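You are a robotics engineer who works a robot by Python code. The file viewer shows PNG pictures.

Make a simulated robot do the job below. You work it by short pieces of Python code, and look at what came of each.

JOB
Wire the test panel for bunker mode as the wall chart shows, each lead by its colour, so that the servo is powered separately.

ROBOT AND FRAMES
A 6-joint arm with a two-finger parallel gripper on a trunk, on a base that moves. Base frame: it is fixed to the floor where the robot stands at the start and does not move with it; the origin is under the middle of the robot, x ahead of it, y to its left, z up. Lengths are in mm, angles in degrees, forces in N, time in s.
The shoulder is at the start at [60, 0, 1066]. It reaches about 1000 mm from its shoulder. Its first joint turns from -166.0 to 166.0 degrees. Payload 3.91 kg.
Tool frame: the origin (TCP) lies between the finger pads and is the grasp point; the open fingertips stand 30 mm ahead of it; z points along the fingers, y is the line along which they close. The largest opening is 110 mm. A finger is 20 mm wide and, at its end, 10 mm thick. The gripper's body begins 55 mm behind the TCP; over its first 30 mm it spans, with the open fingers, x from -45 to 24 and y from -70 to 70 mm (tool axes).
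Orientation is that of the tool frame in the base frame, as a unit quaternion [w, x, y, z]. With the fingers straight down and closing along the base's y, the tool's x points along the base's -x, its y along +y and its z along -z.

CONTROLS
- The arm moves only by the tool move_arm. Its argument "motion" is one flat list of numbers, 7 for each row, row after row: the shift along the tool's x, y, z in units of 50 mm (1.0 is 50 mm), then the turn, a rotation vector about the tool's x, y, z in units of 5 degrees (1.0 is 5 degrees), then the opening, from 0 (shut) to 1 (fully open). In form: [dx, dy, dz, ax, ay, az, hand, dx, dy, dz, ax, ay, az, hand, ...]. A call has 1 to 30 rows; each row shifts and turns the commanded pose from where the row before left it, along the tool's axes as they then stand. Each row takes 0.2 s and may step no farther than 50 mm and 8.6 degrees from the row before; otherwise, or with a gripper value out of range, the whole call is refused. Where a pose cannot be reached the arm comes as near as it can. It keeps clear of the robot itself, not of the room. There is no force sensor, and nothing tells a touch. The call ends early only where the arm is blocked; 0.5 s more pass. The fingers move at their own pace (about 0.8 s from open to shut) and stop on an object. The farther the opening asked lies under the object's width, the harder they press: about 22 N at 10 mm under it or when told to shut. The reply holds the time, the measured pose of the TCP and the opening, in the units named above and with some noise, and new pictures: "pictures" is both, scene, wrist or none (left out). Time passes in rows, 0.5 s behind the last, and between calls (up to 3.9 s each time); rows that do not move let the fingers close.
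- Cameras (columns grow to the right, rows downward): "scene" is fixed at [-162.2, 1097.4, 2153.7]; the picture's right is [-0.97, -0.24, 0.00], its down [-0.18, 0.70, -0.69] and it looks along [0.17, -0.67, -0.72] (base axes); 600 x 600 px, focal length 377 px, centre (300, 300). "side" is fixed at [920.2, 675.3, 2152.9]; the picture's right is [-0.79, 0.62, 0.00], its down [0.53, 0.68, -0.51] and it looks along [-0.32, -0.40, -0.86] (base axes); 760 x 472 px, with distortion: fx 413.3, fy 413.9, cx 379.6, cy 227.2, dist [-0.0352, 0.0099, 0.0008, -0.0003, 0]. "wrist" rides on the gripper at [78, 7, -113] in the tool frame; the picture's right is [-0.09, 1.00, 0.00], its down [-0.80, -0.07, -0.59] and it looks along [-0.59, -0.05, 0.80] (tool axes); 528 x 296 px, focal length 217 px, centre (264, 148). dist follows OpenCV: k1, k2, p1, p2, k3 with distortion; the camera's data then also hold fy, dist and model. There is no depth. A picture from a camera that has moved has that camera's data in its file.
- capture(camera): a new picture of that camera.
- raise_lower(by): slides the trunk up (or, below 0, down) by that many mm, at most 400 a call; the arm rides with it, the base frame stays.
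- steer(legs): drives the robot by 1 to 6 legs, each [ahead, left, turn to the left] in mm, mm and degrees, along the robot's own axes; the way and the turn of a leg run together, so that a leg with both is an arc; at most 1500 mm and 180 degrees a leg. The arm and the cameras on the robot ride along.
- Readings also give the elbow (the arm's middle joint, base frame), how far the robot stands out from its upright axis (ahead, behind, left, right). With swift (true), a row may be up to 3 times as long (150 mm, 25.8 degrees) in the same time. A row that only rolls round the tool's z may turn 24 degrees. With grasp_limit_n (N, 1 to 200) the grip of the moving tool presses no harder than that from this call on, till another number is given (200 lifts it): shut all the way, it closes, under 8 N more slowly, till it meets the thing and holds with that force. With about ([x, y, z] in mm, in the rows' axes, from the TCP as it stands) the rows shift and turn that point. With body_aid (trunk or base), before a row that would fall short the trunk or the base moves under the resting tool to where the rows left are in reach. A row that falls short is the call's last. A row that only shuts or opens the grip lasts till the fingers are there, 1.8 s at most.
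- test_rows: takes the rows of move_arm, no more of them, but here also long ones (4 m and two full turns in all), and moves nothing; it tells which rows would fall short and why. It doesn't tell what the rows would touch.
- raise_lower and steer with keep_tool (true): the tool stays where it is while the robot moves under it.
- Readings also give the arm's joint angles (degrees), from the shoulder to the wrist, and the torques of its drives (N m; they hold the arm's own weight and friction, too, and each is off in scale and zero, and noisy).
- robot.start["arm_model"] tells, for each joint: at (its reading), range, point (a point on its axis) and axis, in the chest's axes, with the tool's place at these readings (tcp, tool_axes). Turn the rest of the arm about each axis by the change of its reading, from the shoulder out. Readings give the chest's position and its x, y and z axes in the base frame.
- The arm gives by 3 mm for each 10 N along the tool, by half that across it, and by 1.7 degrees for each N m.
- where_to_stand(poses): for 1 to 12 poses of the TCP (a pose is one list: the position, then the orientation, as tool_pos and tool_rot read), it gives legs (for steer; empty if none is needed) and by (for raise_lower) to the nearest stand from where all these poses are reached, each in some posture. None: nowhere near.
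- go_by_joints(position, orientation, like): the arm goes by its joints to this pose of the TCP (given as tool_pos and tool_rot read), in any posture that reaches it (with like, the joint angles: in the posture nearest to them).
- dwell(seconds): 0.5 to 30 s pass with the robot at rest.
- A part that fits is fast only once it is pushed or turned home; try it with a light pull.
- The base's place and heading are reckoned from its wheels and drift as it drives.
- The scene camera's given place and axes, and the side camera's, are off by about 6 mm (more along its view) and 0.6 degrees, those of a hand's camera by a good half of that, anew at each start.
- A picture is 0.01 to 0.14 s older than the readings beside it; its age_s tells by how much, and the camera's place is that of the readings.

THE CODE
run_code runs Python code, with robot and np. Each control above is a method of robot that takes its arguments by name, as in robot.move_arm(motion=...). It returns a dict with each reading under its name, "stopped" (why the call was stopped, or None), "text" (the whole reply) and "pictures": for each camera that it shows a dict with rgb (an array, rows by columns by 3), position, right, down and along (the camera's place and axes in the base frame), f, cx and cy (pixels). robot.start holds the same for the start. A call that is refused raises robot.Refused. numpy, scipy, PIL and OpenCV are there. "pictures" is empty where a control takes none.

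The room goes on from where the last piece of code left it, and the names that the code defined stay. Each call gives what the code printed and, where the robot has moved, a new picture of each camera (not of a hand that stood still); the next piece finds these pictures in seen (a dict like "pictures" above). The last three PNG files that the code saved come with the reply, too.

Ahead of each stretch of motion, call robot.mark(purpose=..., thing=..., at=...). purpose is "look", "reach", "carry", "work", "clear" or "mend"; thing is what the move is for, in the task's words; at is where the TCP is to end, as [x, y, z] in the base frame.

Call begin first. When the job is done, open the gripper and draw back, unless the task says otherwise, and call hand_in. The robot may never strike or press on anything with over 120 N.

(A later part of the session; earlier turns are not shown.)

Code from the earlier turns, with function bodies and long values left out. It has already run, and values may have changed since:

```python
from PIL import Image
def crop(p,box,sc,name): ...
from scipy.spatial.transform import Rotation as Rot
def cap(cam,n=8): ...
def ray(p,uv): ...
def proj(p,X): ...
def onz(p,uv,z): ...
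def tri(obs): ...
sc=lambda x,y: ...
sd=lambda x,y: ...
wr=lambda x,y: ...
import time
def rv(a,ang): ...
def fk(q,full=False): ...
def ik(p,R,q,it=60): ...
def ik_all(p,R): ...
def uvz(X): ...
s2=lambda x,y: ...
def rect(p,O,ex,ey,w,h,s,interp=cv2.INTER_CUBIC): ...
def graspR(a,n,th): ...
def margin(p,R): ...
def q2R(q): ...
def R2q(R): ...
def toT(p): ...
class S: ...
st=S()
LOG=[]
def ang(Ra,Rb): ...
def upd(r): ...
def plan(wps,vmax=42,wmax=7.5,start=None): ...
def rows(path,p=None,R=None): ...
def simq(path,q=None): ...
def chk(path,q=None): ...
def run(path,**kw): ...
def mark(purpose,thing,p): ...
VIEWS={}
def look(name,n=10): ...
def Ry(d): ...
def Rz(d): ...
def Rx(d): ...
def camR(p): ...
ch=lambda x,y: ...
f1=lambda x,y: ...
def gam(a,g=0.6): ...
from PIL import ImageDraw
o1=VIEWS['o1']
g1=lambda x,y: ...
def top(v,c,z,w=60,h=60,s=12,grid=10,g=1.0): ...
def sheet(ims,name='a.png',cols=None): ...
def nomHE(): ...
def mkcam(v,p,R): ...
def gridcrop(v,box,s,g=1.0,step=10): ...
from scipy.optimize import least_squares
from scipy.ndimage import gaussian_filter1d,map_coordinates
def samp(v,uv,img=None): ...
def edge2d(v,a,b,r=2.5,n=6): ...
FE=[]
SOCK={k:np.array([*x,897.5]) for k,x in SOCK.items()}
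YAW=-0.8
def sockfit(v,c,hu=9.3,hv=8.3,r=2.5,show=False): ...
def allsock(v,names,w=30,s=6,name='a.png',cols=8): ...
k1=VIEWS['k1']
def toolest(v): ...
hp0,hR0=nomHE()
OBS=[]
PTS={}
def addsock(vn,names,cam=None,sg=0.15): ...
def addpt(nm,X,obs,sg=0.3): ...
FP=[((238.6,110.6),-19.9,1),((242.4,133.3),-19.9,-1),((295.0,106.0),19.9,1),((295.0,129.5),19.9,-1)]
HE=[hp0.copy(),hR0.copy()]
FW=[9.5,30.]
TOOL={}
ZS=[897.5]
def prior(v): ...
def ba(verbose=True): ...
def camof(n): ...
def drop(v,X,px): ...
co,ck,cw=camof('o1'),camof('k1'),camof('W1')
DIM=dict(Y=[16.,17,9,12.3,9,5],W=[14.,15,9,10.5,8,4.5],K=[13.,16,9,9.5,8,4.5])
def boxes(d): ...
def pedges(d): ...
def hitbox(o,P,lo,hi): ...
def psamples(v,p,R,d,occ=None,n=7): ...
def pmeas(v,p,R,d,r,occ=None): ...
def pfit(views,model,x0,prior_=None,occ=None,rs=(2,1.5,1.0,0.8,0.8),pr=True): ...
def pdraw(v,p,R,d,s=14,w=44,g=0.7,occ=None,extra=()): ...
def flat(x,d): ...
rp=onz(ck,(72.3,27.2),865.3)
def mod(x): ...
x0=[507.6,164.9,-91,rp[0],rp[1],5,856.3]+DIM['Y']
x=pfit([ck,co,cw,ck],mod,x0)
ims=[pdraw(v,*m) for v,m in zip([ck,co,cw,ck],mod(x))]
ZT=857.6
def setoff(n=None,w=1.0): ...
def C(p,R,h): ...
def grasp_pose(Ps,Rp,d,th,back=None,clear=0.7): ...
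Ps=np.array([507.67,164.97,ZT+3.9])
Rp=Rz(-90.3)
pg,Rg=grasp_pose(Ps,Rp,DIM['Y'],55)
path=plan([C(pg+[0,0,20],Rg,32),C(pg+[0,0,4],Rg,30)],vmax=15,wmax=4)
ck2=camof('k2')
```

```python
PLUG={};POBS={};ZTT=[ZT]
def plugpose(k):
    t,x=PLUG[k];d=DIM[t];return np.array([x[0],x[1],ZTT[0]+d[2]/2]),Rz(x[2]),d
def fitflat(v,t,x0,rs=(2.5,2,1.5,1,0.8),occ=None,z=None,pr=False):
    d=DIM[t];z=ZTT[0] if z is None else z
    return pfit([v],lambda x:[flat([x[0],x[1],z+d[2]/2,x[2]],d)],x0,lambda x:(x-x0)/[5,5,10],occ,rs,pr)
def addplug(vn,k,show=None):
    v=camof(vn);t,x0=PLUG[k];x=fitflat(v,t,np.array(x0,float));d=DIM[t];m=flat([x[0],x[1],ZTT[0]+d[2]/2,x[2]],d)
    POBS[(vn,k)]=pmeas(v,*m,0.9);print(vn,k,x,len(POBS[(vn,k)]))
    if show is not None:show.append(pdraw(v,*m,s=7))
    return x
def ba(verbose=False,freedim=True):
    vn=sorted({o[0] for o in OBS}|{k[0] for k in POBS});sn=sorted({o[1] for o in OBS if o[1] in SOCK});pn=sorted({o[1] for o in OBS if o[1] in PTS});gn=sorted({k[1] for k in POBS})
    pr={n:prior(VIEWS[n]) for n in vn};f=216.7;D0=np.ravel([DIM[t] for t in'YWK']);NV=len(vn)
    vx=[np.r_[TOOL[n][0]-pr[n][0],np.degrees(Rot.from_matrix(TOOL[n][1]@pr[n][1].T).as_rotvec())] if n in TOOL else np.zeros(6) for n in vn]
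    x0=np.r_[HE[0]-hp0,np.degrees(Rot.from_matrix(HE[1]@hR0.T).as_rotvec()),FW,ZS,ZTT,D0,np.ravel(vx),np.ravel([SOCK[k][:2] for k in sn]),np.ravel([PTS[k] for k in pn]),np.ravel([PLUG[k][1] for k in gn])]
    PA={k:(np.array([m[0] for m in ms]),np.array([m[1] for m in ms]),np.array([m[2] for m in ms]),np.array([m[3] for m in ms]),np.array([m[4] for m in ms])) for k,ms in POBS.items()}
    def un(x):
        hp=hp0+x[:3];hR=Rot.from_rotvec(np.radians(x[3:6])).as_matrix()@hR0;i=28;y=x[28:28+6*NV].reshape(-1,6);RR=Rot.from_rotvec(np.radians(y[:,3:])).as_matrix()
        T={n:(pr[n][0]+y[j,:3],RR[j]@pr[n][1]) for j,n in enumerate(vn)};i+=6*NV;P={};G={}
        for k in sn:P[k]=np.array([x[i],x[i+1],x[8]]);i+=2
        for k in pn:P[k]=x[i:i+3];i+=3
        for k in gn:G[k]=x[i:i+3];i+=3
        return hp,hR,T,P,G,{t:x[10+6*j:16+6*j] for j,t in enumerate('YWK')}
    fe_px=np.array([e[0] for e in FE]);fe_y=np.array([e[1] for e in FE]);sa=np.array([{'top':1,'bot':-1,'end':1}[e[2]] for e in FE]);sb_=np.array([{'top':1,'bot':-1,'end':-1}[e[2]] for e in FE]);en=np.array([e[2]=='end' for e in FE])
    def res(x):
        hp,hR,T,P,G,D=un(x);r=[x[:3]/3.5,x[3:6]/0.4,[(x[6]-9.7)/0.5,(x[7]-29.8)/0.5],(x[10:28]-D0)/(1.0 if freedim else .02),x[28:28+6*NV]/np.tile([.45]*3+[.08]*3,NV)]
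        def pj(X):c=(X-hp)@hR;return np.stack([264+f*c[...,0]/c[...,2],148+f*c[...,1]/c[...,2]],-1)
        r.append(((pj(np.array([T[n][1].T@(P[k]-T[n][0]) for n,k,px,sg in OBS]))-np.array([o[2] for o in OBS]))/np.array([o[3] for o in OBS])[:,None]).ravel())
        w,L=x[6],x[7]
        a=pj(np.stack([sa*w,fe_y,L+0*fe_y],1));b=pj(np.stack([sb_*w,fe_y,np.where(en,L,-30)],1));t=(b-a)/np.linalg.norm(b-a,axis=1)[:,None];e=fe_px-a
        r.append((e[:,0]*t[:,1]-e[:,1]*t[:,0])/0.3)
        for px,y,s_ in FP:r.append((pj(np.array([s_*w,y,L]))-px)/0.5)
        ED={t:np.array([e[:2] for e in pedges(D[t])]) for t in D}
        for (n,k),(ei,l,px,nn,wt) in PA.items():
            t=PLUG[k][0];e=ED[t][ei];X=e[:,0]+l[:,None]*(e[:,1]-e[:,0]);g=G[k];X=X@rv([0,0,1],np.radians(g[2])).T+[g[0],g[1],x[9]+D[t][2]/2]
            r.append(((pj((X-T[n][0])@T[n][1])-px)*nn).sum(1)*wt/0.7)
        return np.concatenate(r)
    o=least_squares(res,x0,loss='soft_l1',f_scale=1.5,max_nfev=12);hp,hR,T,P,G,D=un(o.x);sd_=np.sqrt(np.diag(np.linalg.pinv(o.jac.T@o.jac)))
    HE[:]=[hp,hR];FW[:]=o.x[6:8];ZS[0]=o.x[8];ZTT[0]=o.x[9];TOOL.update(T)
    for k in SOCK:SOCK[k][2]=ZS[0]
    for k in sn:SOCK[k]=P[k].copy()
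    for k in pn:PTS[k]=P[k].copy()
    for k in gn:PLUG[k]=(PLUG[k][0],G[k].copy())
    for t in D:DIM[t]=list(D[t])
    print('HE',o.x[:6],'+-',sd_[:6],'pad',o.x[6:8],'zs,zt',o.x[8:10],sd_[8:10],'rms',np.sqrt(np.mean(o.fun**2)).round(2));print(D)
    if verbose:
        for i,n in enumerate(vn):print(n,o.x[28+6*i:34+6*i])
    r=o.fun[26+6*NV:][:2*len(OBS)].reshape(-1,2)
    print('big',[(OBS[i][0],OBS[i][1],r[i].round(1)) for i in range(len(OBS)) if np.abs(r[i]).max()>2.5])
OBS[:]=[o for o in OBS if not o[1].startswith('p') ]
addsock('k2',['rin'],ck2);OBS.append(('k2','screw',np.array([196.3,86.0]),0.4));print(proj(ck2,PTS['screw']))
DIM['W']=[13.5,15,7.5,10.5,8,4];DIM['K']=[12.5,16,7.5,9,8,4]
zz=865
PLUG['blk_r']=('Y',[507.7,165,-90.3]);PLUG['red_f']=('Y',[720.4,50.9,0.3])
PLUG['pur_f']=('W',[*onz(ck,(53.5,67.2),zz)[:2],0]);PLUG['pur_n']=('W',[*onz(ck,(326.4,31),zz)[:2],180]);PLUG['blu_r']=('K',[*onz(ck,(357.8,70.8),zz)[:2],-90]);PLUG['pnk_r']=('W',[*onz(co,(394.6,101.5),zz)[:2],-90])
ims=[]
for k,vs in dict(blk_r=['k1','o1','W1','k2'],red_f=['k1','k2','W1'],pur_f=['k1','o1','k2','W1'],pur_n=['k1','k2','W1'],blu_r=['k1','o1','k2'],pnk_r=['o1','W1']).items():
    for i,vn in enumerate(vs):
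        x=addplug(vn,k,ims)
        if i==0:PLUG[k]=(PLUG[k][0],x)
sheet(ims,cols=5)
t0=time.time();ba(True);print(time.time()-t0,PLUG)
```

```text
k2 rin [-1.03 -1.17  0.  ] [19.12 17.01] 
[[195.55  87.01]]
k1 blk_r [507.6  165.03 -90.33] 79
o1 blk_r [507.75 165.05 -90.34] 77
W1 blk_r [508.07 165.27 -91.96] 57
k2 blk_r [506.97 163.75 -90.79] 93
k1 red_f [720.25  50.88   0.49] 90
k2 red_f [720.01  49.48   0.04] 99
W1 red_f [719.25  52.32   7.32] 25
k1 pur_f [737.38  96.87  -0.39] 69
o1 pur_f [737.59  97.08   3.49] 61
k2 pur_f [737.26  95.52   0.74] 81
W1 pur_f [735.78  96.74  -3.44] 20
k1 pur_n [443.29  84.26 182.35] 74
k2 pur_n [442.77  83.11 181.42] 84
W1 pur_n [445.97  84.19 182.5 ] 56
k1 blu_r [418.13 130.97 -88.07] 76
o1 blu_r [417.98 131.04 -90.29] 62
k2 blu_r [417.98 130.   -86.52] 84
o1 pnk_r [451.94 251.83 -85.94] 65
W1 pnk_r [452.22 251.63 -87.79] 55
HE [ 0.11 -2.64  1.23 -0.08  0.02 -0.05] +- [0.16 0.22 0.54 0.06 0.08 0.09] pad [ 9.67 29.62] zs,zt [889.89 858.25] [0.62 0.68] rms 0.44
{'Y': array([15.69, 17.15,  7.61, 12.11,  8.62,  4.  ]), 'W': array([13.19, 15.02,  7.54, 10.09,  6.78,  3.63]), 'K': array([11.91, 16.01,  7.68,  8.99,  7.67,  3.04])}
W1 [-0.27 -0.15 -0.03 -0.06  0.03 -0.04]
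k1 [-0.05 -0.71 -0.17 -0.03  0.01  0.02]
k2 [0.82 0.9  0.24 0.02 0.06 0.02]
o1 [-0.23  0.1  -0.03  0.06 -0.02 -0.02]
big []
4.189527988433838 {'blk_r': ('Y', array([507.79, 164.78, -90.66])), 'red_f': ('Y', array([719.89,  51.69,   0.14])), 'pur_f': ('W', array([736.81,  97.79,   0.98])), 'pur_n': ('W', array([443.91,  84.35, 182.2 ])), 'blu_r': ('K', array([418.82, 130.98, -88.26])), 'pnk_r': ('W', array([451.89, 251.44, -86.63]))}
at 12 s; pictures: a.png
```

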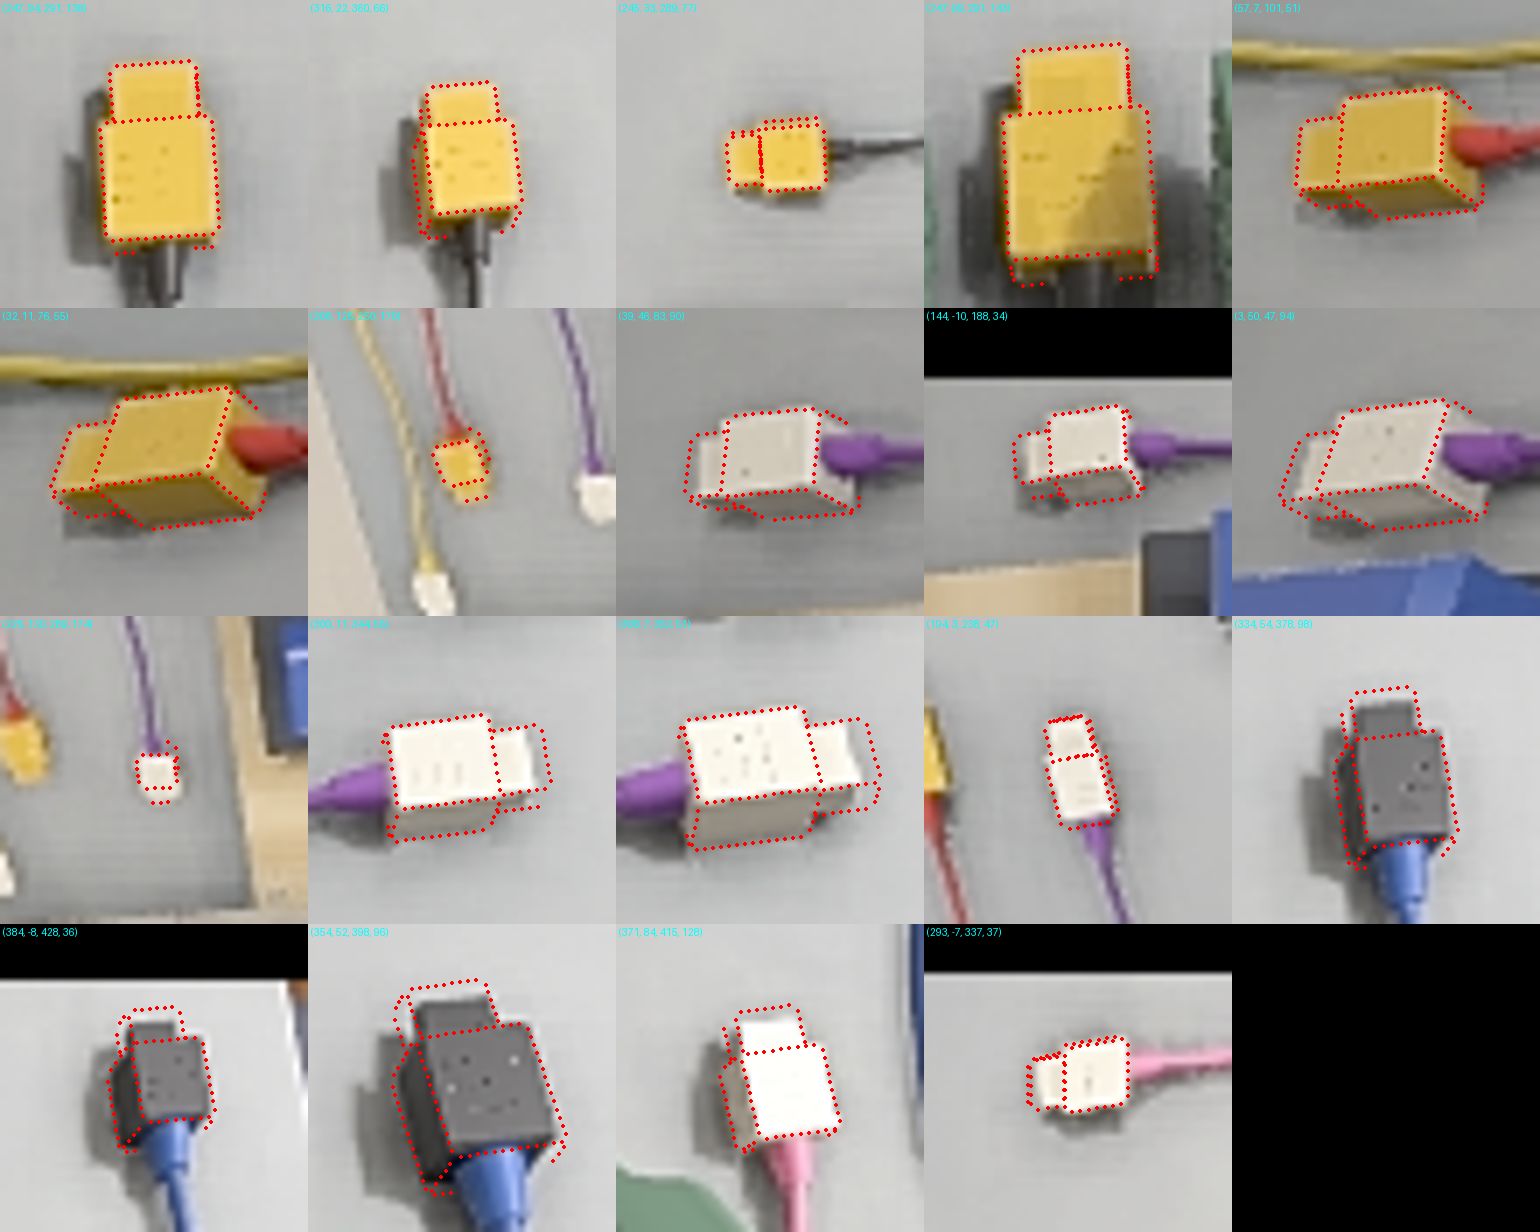

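```python
DIM['W'][4]=6;DIM['K'][4]=6
for kk in[('W1','red_f'),('W1','pur_f')]:del POBS[kk]
for it in range(2):
    ims=[]
    import io,contextlib
    with contextlib.redirect_stdout(io.StringIO()):
        for vn,k in list(POBS):addplug(vn,k,ims)
    ba(it==1)
sheet(ims,cols=6)
CH0=np.array([74.5,445.7,1066.0])
def srcs(n):
    v=VIEWS[n];pc,Rc,mp,mR=toolest(v);l=v['log'];pf,Rf=fk(l['q']);pf=CH0+Rz(-1.0)@pf;Rf=Rz(-1.)@Rf;p,R=TOOL.get(n) or prior(v);e=lambda a,b:np.r_[a-p,np.degrees(Rot.from_matrix(b@R.T).as_rotvec())]
    print(n,'cam',e(pc,Rc),'read',e(mp,mR),'\n    fk',e(pf,Rf),'cmd',e(l['p'],l['R']))
for n in['W1','o1','k1','k2']:srcs(n)
```

```text
HE [-0.03 -2.74  0.93 -0.1   0.09 -0.08] +- [0.17 0.22 0.58 0.06 0.08 0.09] pad [ 9.67 29.46] zs,zt [889.58 858.09] [0.63 0.69] rms 0.41
{'Y': array([15.74, 17.2 ,  7.61, 12.14,  8.64,  3.95]), 'W': array([13.21, 15.09,  7.53, 10.06,  5.67,  3.65]), 'K': array([11.76, 16.12,  7.74,  9.21,  6.25,  1.93])}
big []
HE [-0.02 -2.74  0.94 -0.1   0.08 -0.07] +- [0.17 0.22 0.58 0.06 0.08 0.09] pad [ 9.67 29.46] zs,zt [889.57 858.07] [0.63 0.68] rms 0.39
{'Y': array([15.72, 17.21,  7.63, 12.14,  8.65,  3.92]), 'W': array([13.2 , 14.97,  7.58,  9.99,  5.68,  3.64]), 'K': array([11.72, 16.29,  7.84,  9.13,  6.56,  0.7 ])}
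W1 [-0.01 -0.4  -0.14 -0.08  0.04 -0.02]
k1 [-0.25 -0.72 -0.07 -0.03  0.02 -0.01]
k2 [0.55 0.83 0.23 0.03 0.05 0.01]
o1 [-0.19  0.36 -0.02  0.04 -0.03 -0.02]
big []
W1 cam [ 0.48  0.72  0.34  0.06 -0.08  0.03] read [-0.46  0.08 -0.07  0.09  0.    0.02] 
    fk [ 0.34  2.46  1.09 -0.09 -0.1   0.08] cmd [-0.46  0.08 -0.07  0.09  0.    0.02]
o1 cam [ 0.35 -0.65  0.12 -0.01  0.07  0.02] read [ 0.02 -0.06 -0.08 -0.07 -0.02  0.01] 
    fk [-0.8  -0.48  1.43 -0.03 -0.19  0.01] cmd [-1.05 -1.64 -0.58  0.03 -0.2  -0.16]
k1 cam [ 0.96  0.82 -0.14  0.06 -0.06 -0.02] read [-0.46  0.63  0.28  0.    0.02  0.04] 
    fk [-0.06  0.43  0.73 -0.05 -0.11 -0.01] cmd [-0.36 -1.11 -1.02  0.25 -0.13 -0.15]
k2 cam [-0.69 -0.77 -1.06 -0.03 -0.07 -0.02] read [-0.4  -0.88  0.6  -0.03 -0.04 -0.  ] 
    fk [ 0.16  0.33  1.25 -0.01 -0.18  0.12] cmd [-0.84 -0.42 -0.85  0.2   0.14 -0.07]
at 12 s; pictures: a.png
```

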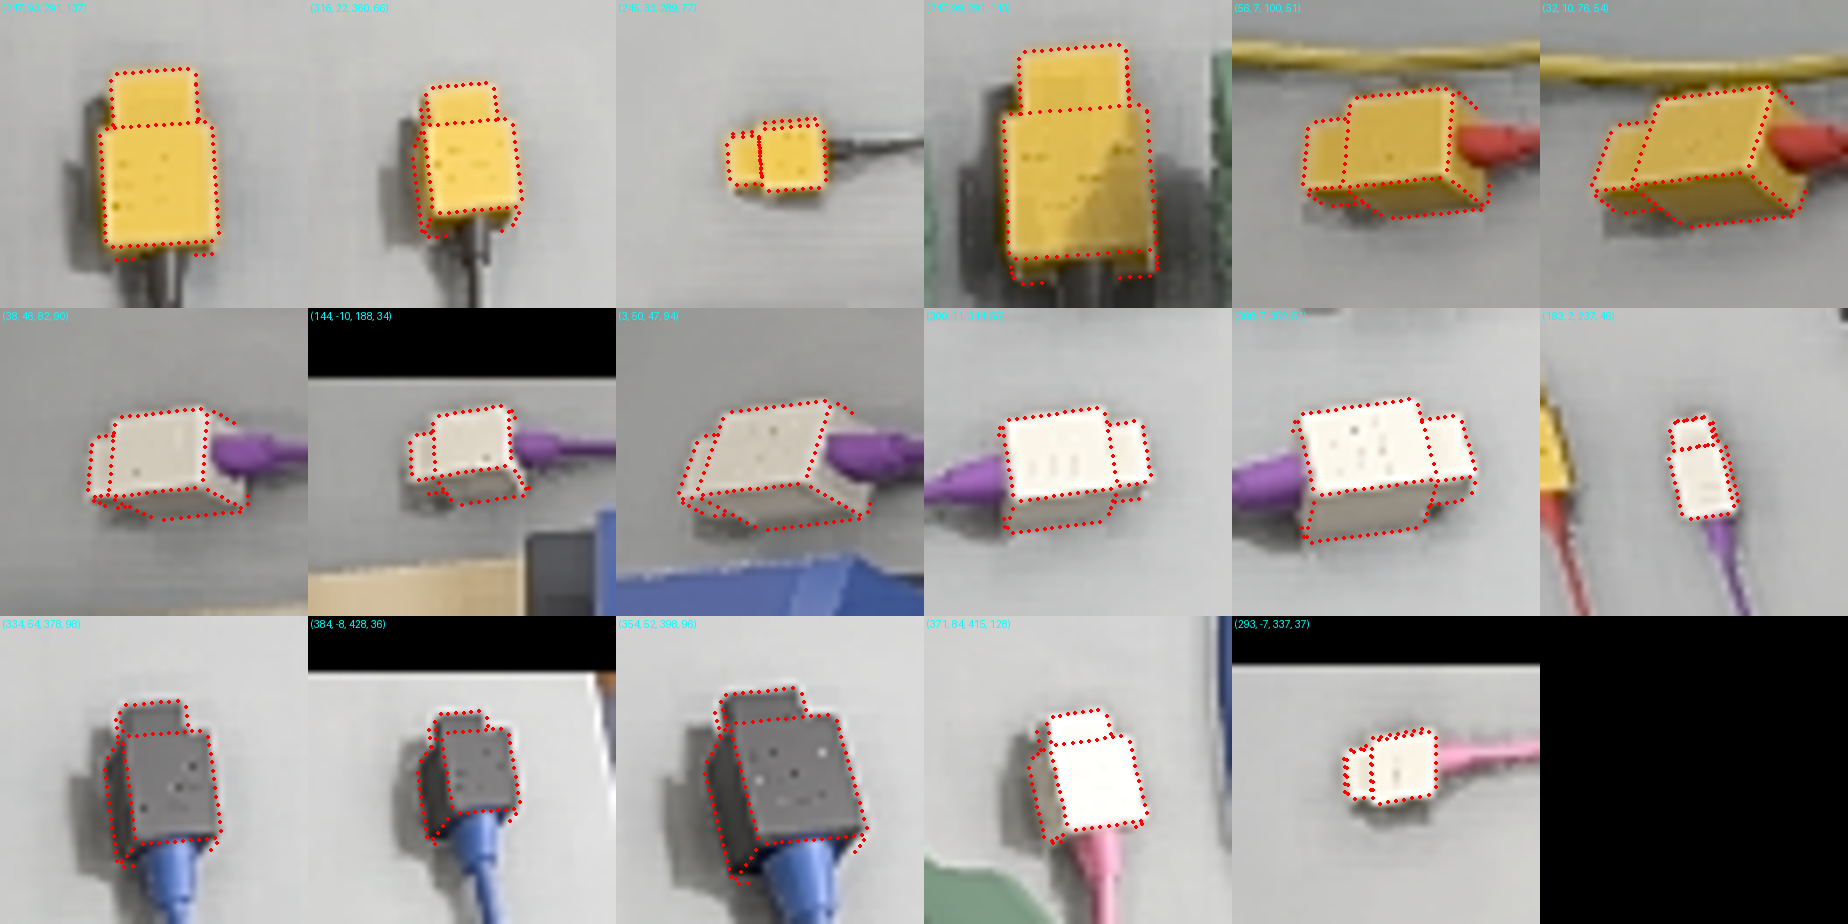

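```python
DIM['K']=[11.8,16.1,7.7,9.0,6.0,3.4]
st.dp=np.array([0.8,0.8,0.85]);st.dr=np.radians([-0.2,-0.05,0.08])
Ps,Rp,d=plugpose('blk_r');pg,Rg=grasp_pose(Ps,Rp,d,55,clear=0.6);print(Ps,pg,C(pg,Rg,0)[0]-st.p)
mark('reach','black lead',pg)
c=C(pg,Rg,24);path=[c,c,(c[0],c[1],0.0)]
r=run(path)
v=look('k3',16);c3=camof('k3')
sheet([pdraw(c3,Ps,Rp,DIM['Y'],s=10,w=90)])
```

```text
[507.53 164.63 861.88] [507.88 195.81 883.49] [-0.37  0.2  -3.42]
t 13.9 p [509.03 197.33 885.2 ] err [1.95 2.32 2.56] rot err [-0.31 -0.07 -0.08] op 14.7 q [ 12.3  54.4 117.6 -97.   53.8  -9.6] tq [  0.93 -19.37  -1.78  -0.21   0.19   0.21] chest [  74.47  445.98 1066.3 ]
at 14 s; pictures: scene, wrist, side, a.png
```

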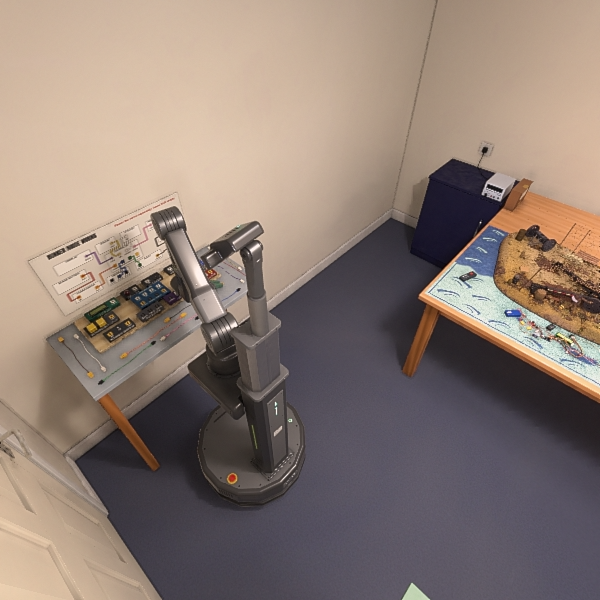

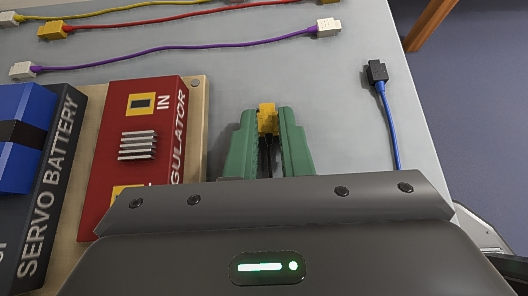

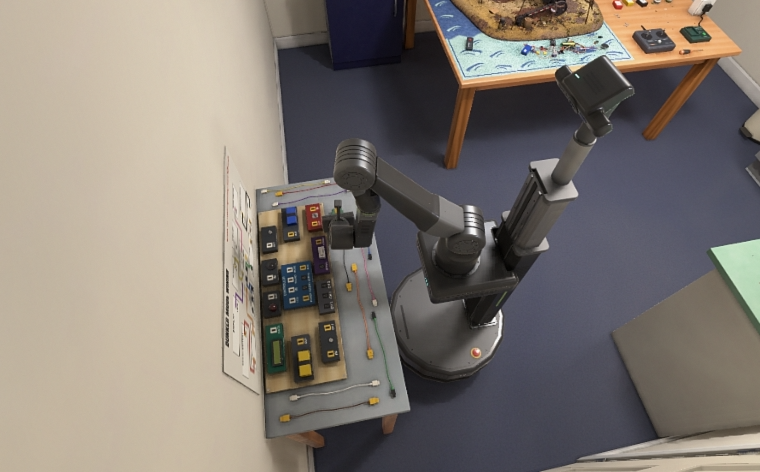

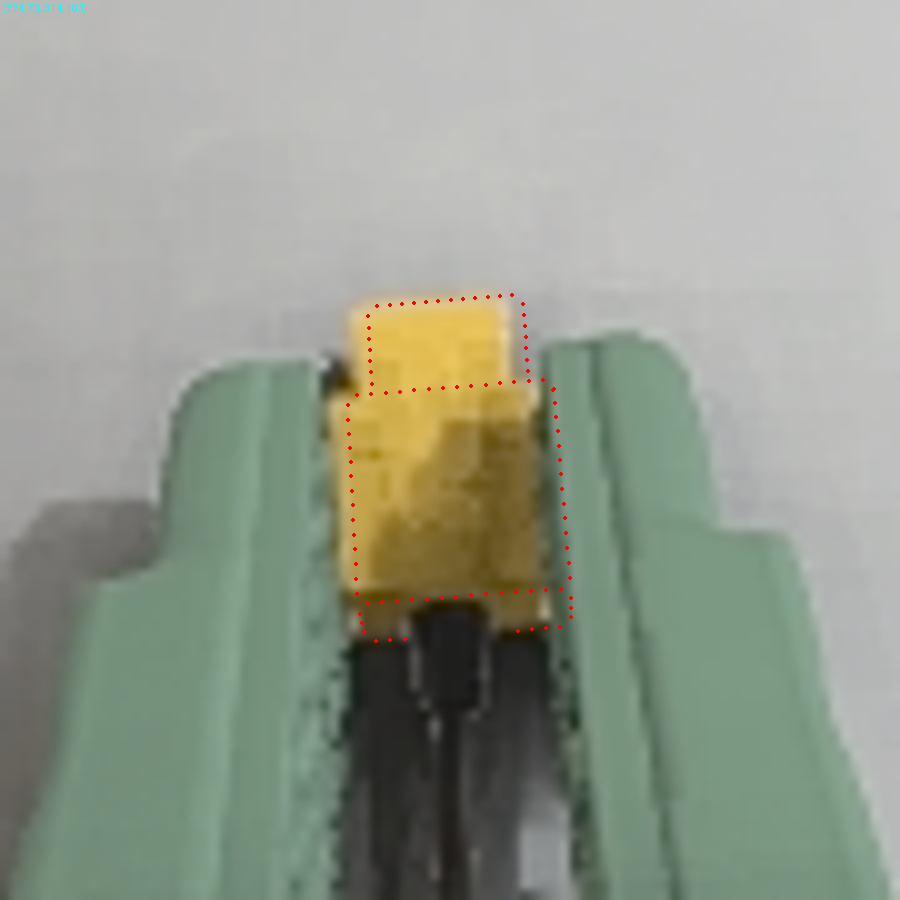

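```python
addsock('k3',['rin'],c3)
for k in['red_f','pur_f','pur_n','blu_r']:addplug('k3',k)
ba(True,False);srcs('k3')
p3,R3=TOOL['k3'];print(p3,p3+R3@[-FW[0],0,FW[1]],ZTT)
p2,R2=TOOL['k2'];print(p2,p2+R2@[-FW[0],0,FW[1]])
for l in LOG[-4:]:print(l['q'],l['tq'])
```

```text
k3 rin [ 0.24 -0.21  0.  ] [19.02 16.94] 
k3 red_f [719.7   51.28  -0.32] 98
k3 pur_f [736.82  97.25   1.44] 83
k3 pur_n [444.41  84.55 182.85] 90
k3 blu_r [419.31 131.11 -90.02] 91
HE [-0.01 -2.74  0.88 -0.09  0.08 -0.09] +- [0.16 0.2  0.57 0.06 0.08 0.08] pad [ 9.67 29.4 ] zs,zt [889.27 857.63] [0.55 0.56] rms 0.42
{'Y': array([15.72, 17.21,  7.63, 12.14,  8.65,  3.92]), 'W': array([13.2 , 14.97,  7.58,  9.99,  5.68,  3.64]), 'K': array([11.8 , 16.1 ,  7.7 ,  9.  ,  6.  ,  3.39])}
W1 [-0.01 -0.49 -0.08 -0.09  0.03 -0.03]
k1 [-0.07 -0.93 -0.25 -0.02  0.01 -0.03]
k2 [ 0.74  0.62  0.    0.04  0.05 -0.01]
k3 [-0.56  0.24  0.51 -0.03  0.05  0.07]
o1 [ 0.01  0.28 -0.09  0.05 -0.05 -0.02]
big []
k3 cam [ 0.71 -0.98 -1.14  0.01 -0.07 -0.04] read [ 0.41  0.49  0.13  0.05 -0.04 -0.11] 
    fk [ 0.05 -0.7   0.89 -0.05 -0.12 -0.01] cmd [-1.54 -1.82 -2.43  0.36  0.03 -0.03]
[508.62 196.83 885.07] [508.39 178.23 860.34] [np.float64(857.6348129019037)]
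[508.49 195.03 886.67] [508.49 176.52 861.88]
[ -6.8  41.8 102.1 -56.1  58.  -43.8] [  0.94 -20.74  -5.05  -0.8    0.51   0.23]
[ 11.4  42.6 118.5 -83.2  44.3 -27. ] [  0.76 -19.33  -3.16  -0.36   0.68   0.18]
[ 12.7  53.9 118.  -98.   53.4  -9.3] [  0.95 -20.93  -1.26  -0.22   0.74   0.21]
[ 12.3  54.4 117.6 -97.   53.8  -9.6] [  0.93 -19.37  -1.78  -0.21   0.19   0.21]
at 14 s; pictures: none, as the robot has not moved
```

```python
for l in LOG:
    q,ok=ik(Rz(1.0)@(l['p']+[0.9,1.2,1.7]-CH0),Rz(1.0)@l['R'],l['q']);print(l['q']-q,l['tq'])
pp,RR,pts,axs=fk(LOG[-1]['q'],True);J=np.cross(axs,pp+RR@[-10,0,30]-pts)/1000;print('torque per 10 N up',-10*J[:,2]);print(axs)
print(st.r['text'])
SD=toT(cap('side',8));SC=toT(cap('scene',8))
crop(gam(SD['rgb']),(300,180,390,260),10,'a.png')
```

```text
[-0.17  0.16  0.61 -2.6  -0.52  2.5 ] [  0.99 -13.13  -8.59  -0.99  -0.77   0.28]
[-0.01 -0.1   0.2  -0.19 -0.08  0.04] [  0.94 -20.74  -5.05  -0.8    0.51   0.23]
[-0.04  0.04  0.21 -0.51  0.22  0.45] [  0.76 -19.33  -3.16  -0.36   0.68   0.18]
[ 0.17  0.    0.16 -0.76  0.15  0.64] [  0.95 -20.93  -1.26  -0.22   0.74   0.21]
[-0.12 -0.06 -0.02 -0.03  0.39  0.14] [  0.93 -19.37  -1.78  -0.21   0.19   0.21]
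torque per 10 N up [-0.    4.26  1.06  0.24 -1.85 -0.  ]
[[ 0.   -0.   -1.  ]
 [ 0.21  0.98 -0.  ]
 [ 0.21  0.98 -0.  ]
 [ 0.14 -0.03 -0.99]
 [-0.99  0.09 -0.14]
 [ 0.01 -0.82 -0.57]]
time_s: 13.9
tool_pos: [542.2, -63.8, 885.2]
tool_rot: [-0.398, -0.452, 0.763, -0.236]
opening: 14.7
joint angles: [12.3, 54.4, 0.0, 117.6, -97.0, 53.8, -9.6]
joint torques: [0.93, -19.37, 0.67, -1.78, -0.21, 0.19, 0.21]
elbow: [567.6, 116.5, 1358.3]
joints allow a turn about the tool's z of: [180.0, -160.0]
trunk travel left (down, up): [-481.0, 59.0]
robot x, y, heading: [274.1, 359.4, -28.9]
stands out: [496.0, 280.0, 280.0, 280.0]
chest position: [274.5, 359.3, 1066.3]
chest axes: [[0.8755, -0.4832, -0.0007], [0.4832, 0.8755, 0.0], [0.0006, -0.0003, 1.0]]
at 14 s; pictures: a.png
```

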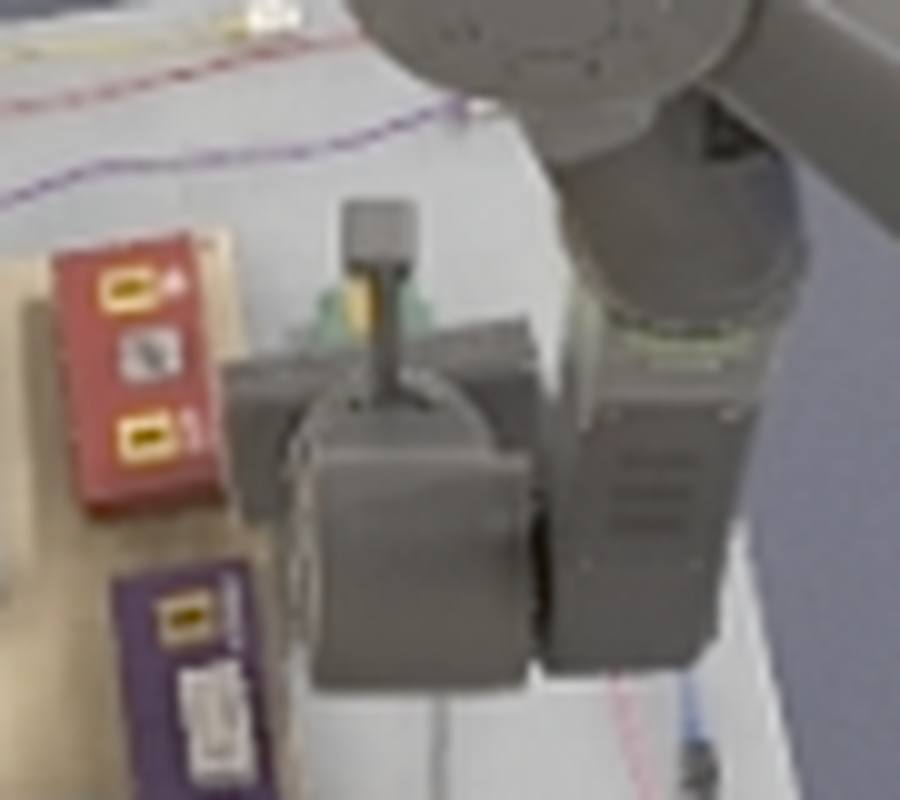

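```python
def fingocc(v,op):
    p,R=TOOL.get(v) or prior(VIEWS[v]);o=HE[0]
    def occ(X):
        P=(X-p)@R;m=np.zeros(len(P),bool)
        for sg in(1,-1):
            lo=np.array([-10,op/2+0.3 if sg>0 else -op/2-12,-55]);hi=np.array([10,op/2+12 if sg>0 else -op/2-0.3,30]);m|=hitbox(o,P,lo,hi)
        return m
    return occ
c3=camof('k3');x=fitflat(c3,'Y',np.array([508.6,164.6,-90.]),pr=True,occ=fingocc('k3',15.7))
Pp,Rp,d=flat([x[0],x[1],ZTT[0]+DIM['Y'][2]/2,x[2]],DIM['Y'])
IH=[R3.T@(Pp-p3),R3.T@Rp];print(IH[0],np.degrees(Rot.from_matrix(IH[1]).as_euler('yxz')))
def T4(P,Rp):
    R=Rp@IH[1].T;return np.array(P,float)-R@IH[0],R
def plugR(yaw,pitch):
    """plug pointing along yaw, tipped nose-down by pitch"""
    return Rz(yaw)@Ry(pitch)
S_=SOCK['rin'];print(S_)
wp=[((508,160,880),plugR(-90,5)),((510,122,905),plugR(-90,35)),((535,112,922),plugR(-90,65)),((578,145,922),plugR(-90.8,86)),(S_+[0,0,8.65+9],plugR(-90.8,90))]
path=plan([C(*T4(P,R_),0) for P,R_ in wp],vmax=25,wmax=7);chk(path)
print(robot.test_rows(motion=rows(path))['text'])
mark('carry','black lead',path[-1][0]);r=run(path)
v=look('k4',16);c4=camof('k4');p4,R4=prior(v)
def holeline(S_,hu=6.5,hv=2.75):return np.array([S_+Rz(YAW)@[a*hu,b*hv,0] for a,b in((1,1),(1,-1),(-1,-1),(-1,1),(1,1))])
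sheet([pdraw(c4,p4+R4@IH[0],R4@IH[1],DIM['Y'],s=10,w=100,extra=[(holeline(S_),'cyan')])])
```

```text
fit [508.21 164.39 -90.36] +- [0.06 0.09 0.41] n [69] rms 0.7
[-0.85  0.02 40.13] [-124.84   -0.28  179.82]
[593.53 162.67 889.27]
rows 14 qmin [  14.   40.   59.  -95.   32. -134.] qmax [ 37.  58. 118.  27.  87. -15.] end [  37.   58.   59.   27.   87. -134.] maxstep 22.0 OK
every row is in reach
t 17.2 p [594.48 137.68 938.6 ] err [ 1.86 -0.58  0.08] rot err [ 0.1  -0.25  0.12] op 14.7 q [  36.3   57.2   59.2   27.4   86.7 -133.9] tq [  1.16 -28.3   -7.05  -0.39   0.28   0.17] chest [  74.28  444.19 1066.  ]
at 18 s; pictures: scene, wrist, side, a.png
```

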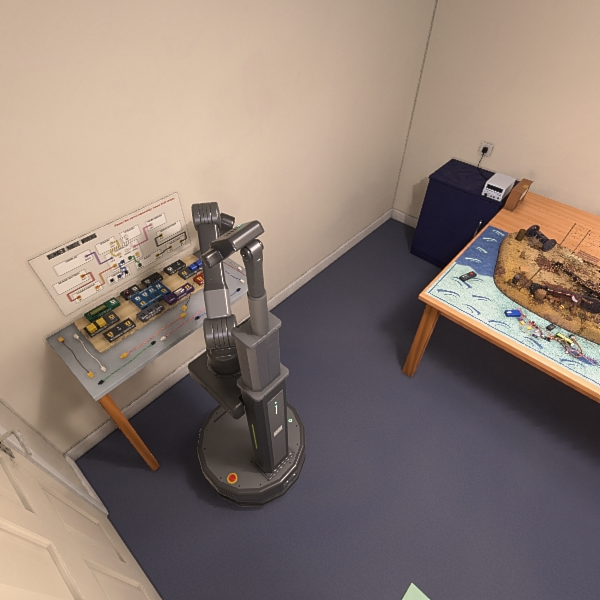

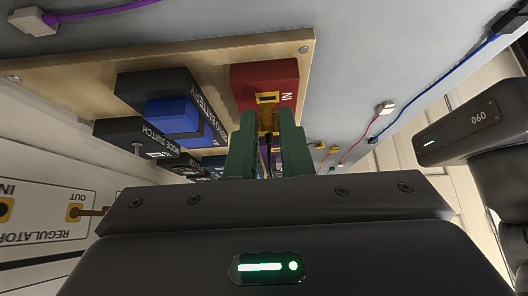

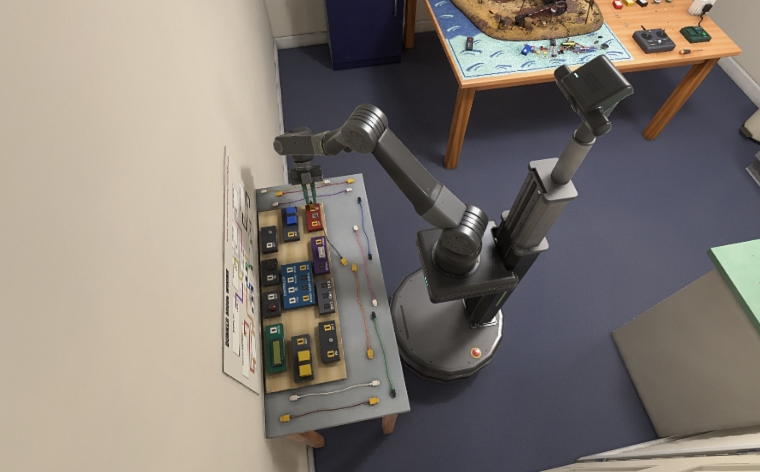

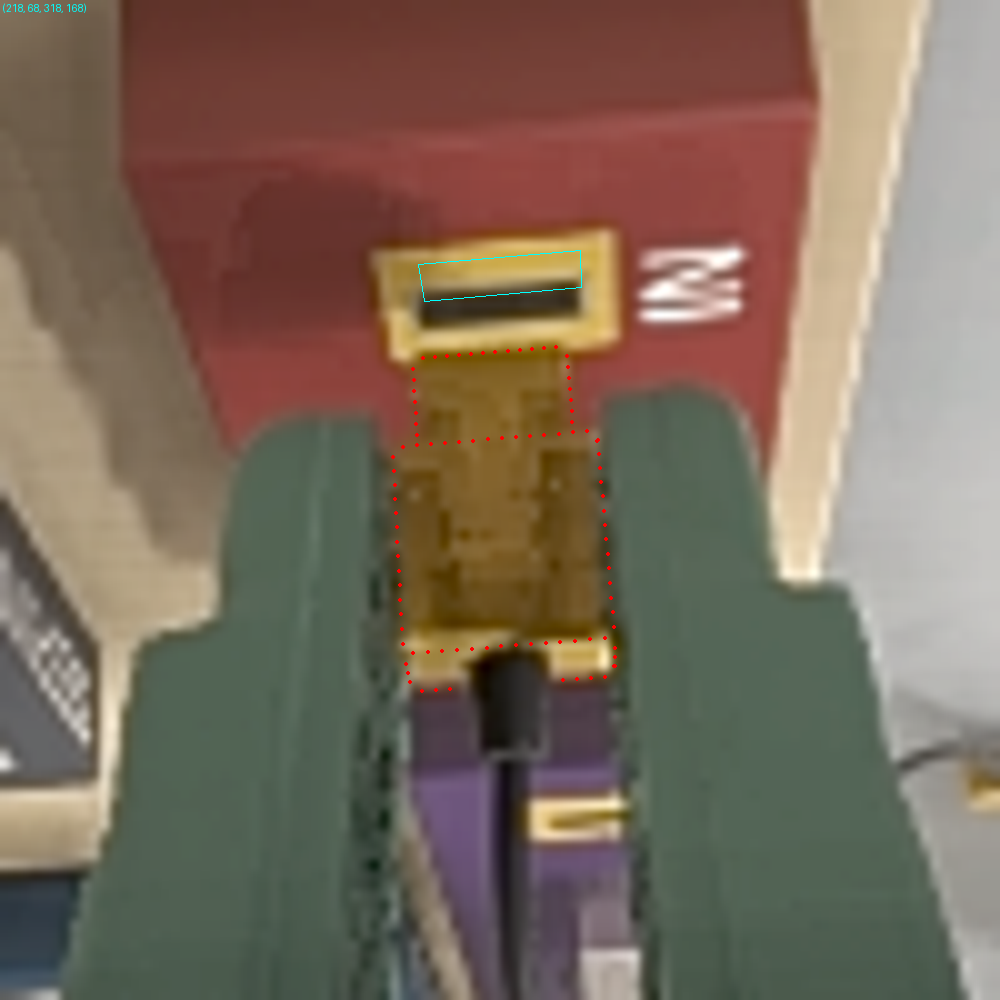

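```python
print(proj(c4,PTS['screw']),proj(c4,[[790,132,870]]))
sheet([gridcrop(v,(285,30,325,70),12),gridcrop(v,(0,0,70,40),8),gridcrop(v,(360,85,410,135),10),gridcrop(v,(295,125,355,175),10)],'b.png',2)
SOCK['rin'][2]+=2.3
c,sz=sockfit(c4,SOCK['rin'],r=3.5);print(c,sz);SOCK['rin'][2]-=2.3
OBS.append(('k4','rin',proj(c4,c)[0],0.15))
ba(True,False);print(SOCK['rin'])
SD=toT(cap('side',8));crop(gam(SD['rgb']),(280,165,390,295),8,'c.png')
```

```text
[[305.3   47.25]] [[ 7.   75.47]]
[593.74 161.94 891.57] [np.float64(18.75193623831804), np.float64(15.46669572673959)]
HE [-0.02 -2.77  0.46 -0.1   0.09 -0.1 ] +- [0.16 0.2  0.65 0.06 0.08 0.08] pad [ 9.67 29.03] zs,zt [890.03 858.3 ] [0.48 0.52] rms 0.42
{'Y': array([15.72, 17.21,  7.63, 12.14,  8.65,  3.92]), 'W': array([13.2 , 14.97,  7.58,  9.99,  5.68,  3.64]), 'K': array([11.8 , 16.1 ,  7.7 ,  8.99,  5.99,  3.39])}
W1 [ 0.13 -0.27 -0.15 -0.06  0.01 -0.02]
k1 [ 0.02 -0.77 -0.09 -0.02  0.01 -0.02]
k2 [ 0.84  0.71  0.26  0.04  0.04 -0.01]
k3 [-0.46  0.33  0.77 -0.03  0.05  0.07]
k4 [-0.29 -0.31 -0.65 -0.01  0.01  0.  ]
o1 [-0.03  0.28 -0.04  0.05 -0.06 -0.02]
big []
[593.47 163.22 890.03]
at 18 s; pictures: b.png, c.png
```

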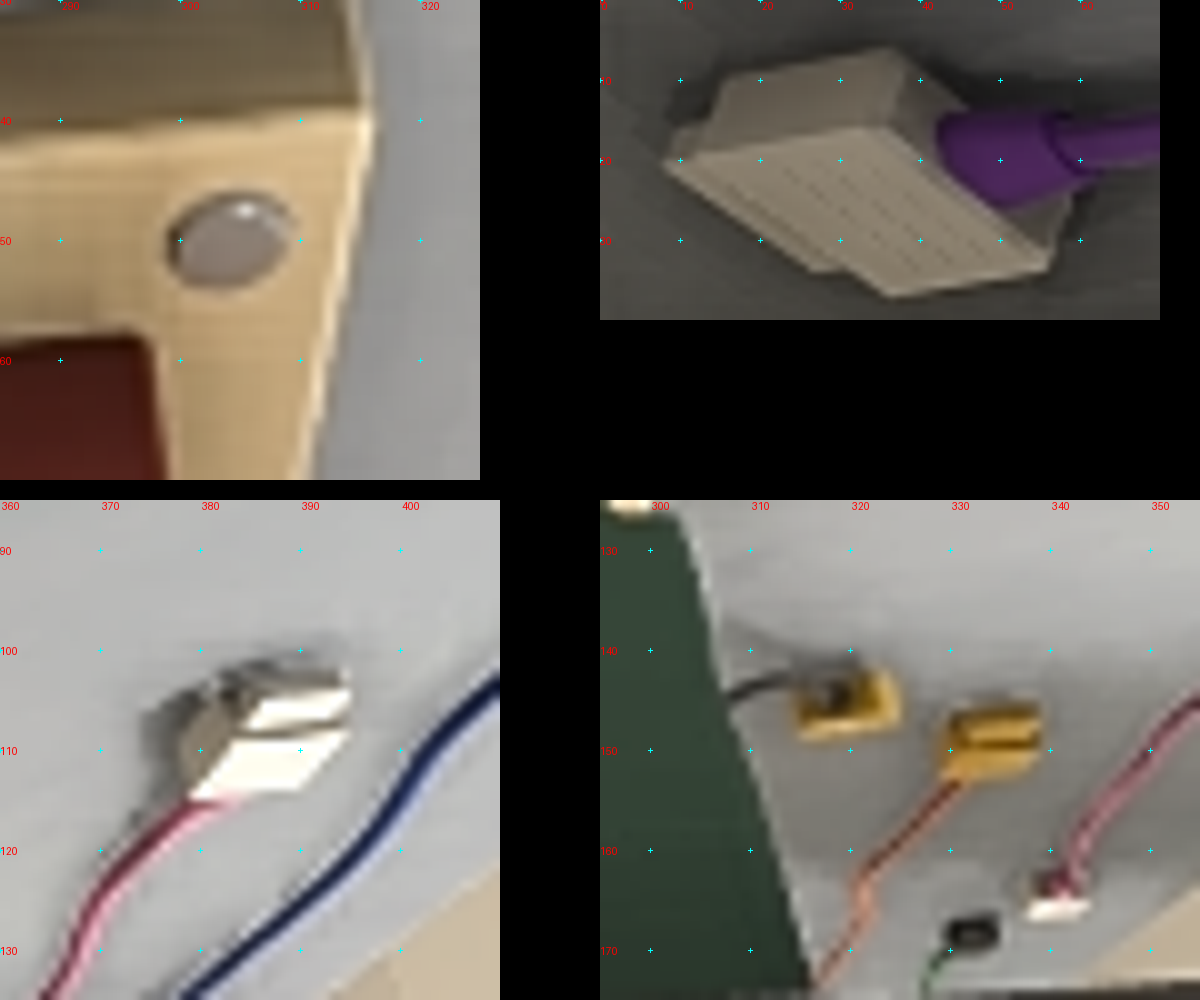

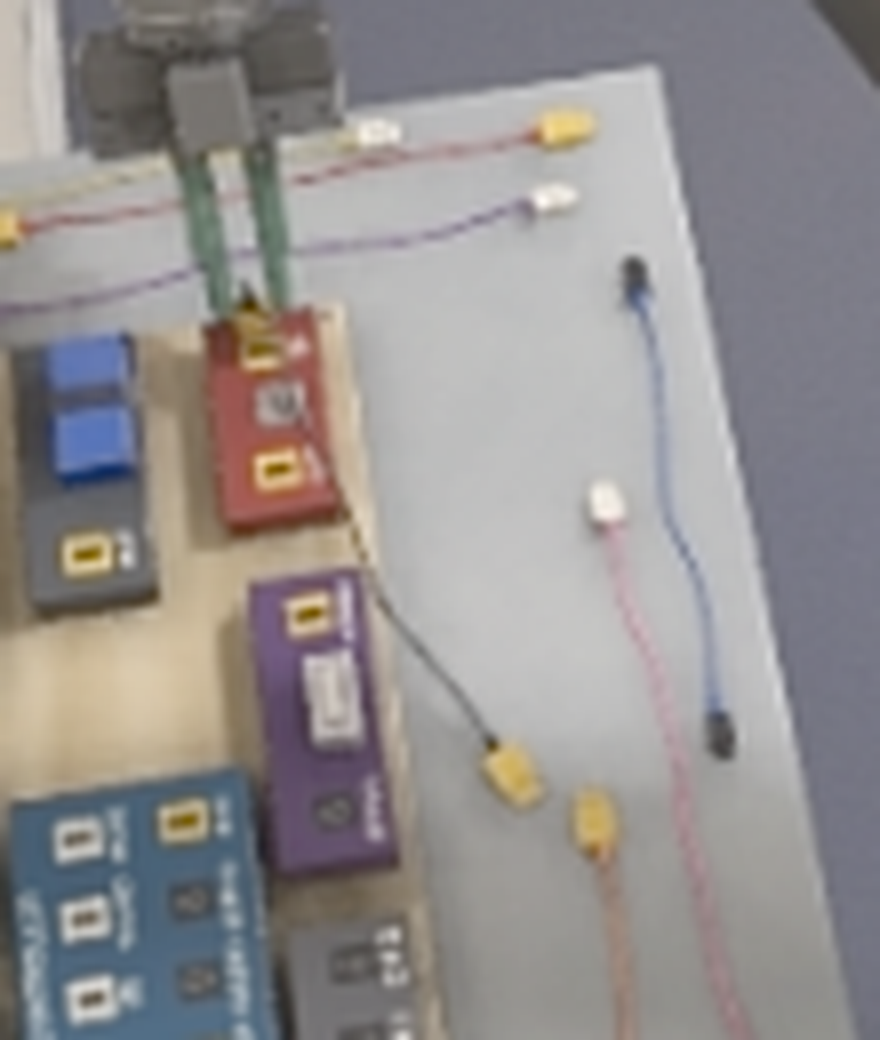

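```python
OBS.append(('k4','screw',np.array([304.2,50.1]),0.4));OBS.append(('k3','screw',np.array([196.2,83.2]),0.4))
print(proj(camof('k3'),PTS['screw']))
ims=[]
for k in['pur_f','pnk_r']:addplug('k4',k,ims)
ba(True,False)
for it in range(2):
    ims=[]
    for k in['pur_f','pnk_r']:addplug('k4',k,ims)
    ba(True,False)
c4=camof('k4');p4,R4=TOOL['k4'];p3,R3=TOOL['k3'];print(p3+R3@[-10,0,30],ZTT,SOCK['rin'])
ims+=[gridcrop(VIEWS['k3'],(180,68,210,98),10),gridcrop(VIEWS['k2'],(180,70,210,100),10)]
sheet(ims,'b.png')
for n in['W1','o1','k1','k2','k3','k4']:srcs(n)
sheet([pdraw(c4,p4+R4@IH[0],R4@IH[1],DIM['Y'],s=16,w=70,extra=[(holeline(SOCK['rin']),'cyan'),(holeline(SOCK['rin'],9.3,8.3),'cyan')])])
```

```text
[[195.41  83.03]]
k4 pur_f [737.06  99.24   2.34] 103
k4 pnk_r [452.46 251.49 -86.34] 68
HE [-0.03 -2.83 -0.24 -0.12  0.1  -0.11] +- [0.15 0.18 0.61 0.05 0.07 0.07] pad [ 9.67 28.37] zs,zt [890.28 858.79] [0.46 0.47] rms 0.43
{'Y': array([15.72, 17.21,  7.63, 12.14,  8.65,  3.92]), 'W': array([13.2 , 14.97,  7.58, 10.  ,  5.68,  3.64]), 'K': array([11.8 , 16.1 ,  7.71,  8.99,  5.99,  3.38])}
W1 [ 0.14 -0.08 -0.33 -0.03  0.02 -0.02]
k1 [-0.01 -0.73 -0.13 -0.01  0.02 -0.  ]
k2 [0.77 0.68 0.29 0.03 0.05 0.02]
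k3 [-0.52  0.31  0.82 -0.04  0.06  0.1 ]
k4 [-0.26 -0.7  -0.25 -0.01  0.08 -0.06]
o1 [ 0.02  0.34 -0.13  0.07 -0.04 -0.01]
big []
k4 pur_f [737.26  98.53   2.27] 103
k4 pnk_r [451.74 252.16 -86.62] 69
HE [-0.02 -2.83 -0.24 -0.12  0.1  -0.11] +- [0.15 0.18 0.61 0.05 0.07 0.07] pad [ 9.67 28.37] zs,zt [890.28 858.79] [0.46 0.47] rms 0.43
{'Y': array([15.72, 17.21,  7.63, 12.14,  8.64,  3.92]), 'W': array([13.2 , 14.97,  7.58, 10.  ,  5.68,  3.64]), 'K': array([11.8 , 16.1 ,  7.71,  8.99,  5.99,  3.38])}
W1 [ 0.14 -0.08 -0.33 -0.03  0.03 -0.02]
k1 [-0.01 -0.73 -0.14 -0.01  0.02 -0.  ]
k2 [0.77 0.68 0.29 0.03 0.05 0.02]
k3 [-0.52  0.31  0.82 -0.04  0.06  0.1 ]
k4 [-0.26 -0.7  -0.25 -0.01  0.08 -0.06]
o1 [ 0.02  0.33 -0.13  0.07 -0.04 -0.01]
big []
k4 pur_f [737.27  98.53   2.28] 103
k4 pnk_r [451.73 252.16 -86.54] 69
HE [-0.02 -2.83 -0.23 -0.12  0.1  -0.11] +- [0.15 0.18 0.61 0.05 0.07 0.07] pad [ 9.67 28.37] zs,zt [890.28 858.79] [0.46 0.47] rms 0.42
{'Y': array([15.72, 17.21,  7.63, 12.14,  8.64,  3.92]), 'W': array([13.2 , 14.97,  7.58, 10.  ,  5.68,  3.64]), 'K': array([11.8 , 16.1 ,  7.71,  8.99,  5.99,  3.37])}
W1 [ 0.14 -0.08 -0.33 -0.03  0.03 -0.02]
k1 [-0.   -0.73 -0.14 -0.01  0.02 -0.  ]
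k2 [0.77 0.68 0.29 0.03 0.05 0.02]
k3 [-0.52  0.31  0.82 -0.04  0.06  0.1 ]
k4 [-0.26 -0.7  -0.25 -0.01  0.08 -0.06]
o1 [ 0.01  0.33 -0.13  0.07 -0.04 -0.01]
big []
[508.43 177.99 860.04] [np.float64(858.791607577916)] [593.5  163.68 890.28]
W1 cam [ 0.33  0.4   0.53  0.01 -0.06  0.02] read [-0.61 -0.24  0.12  0.04  0.01  0.01] 
    fk [ 0.18  2.13  1.28 -0.14 -0.09  0.08] cmd [-0.61 -0.24  0.12  0.04  0.01  0.01]
o1 cam [ 0.15 -0.63  0.23 -0.04  0.08  0.01] read [-0.18 -0.04  0.03 -0.1  -0.    0.  ] 
    fk [-1.   -0.46  1.54 -0.06 -0.18 -0.  ] cmd [-1.25 -1.61 -0.47  0.01 -0.19 -0.17]
k1 cam [ 0.72  0.83 -0.07  0.04 -0.06 -0.03] read [-0.71  0.63  0.34 -0.02  0.02  0.03] 
    fk [-0.31  0.43  0.8  -0.07 -0.11 -0.01] cmd [-0.6  -1.1  -0.96  0.24 -0.13 -0.16]
k2 cam [-0.91 -0.63 -1.12 -0.03 -0.06 -0.03] read [-0.62 -0.74  0.54 -0.03 -0.04 -0.01] 
    fk [-0.06  0.47  1.19 -0.02 -0.17  0.11] cmd [-1.06 -0.28 -0.9   0.2   0.15 -0.08]
k3 cam [ 0.67 -1.04 -1.46  0.02 -0.07 -0.06] read [ 0.37  0.43 -0.18  0.06 -0.04 -0.13] 
    fk [ 0.01 -0.77  0.58 -0.05 -0.12 -0.04] cmd [-1.58 -1.89 -2.75  0.36  0.03 -0.05]
k4 cam [ 0.38  1.29  0.3  -0.06 -0.02  0.05] read [ 0.14  0.11  0.19  0.09 -0.14  0.07] 
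    fk [-0.05  2.82  3.6  -0.13 -0.25  0.14] cmd [-1.73  0.69  0.11 -0.01  0.11 -0.05]
at 18 s; pictures: b.png, a.png
```

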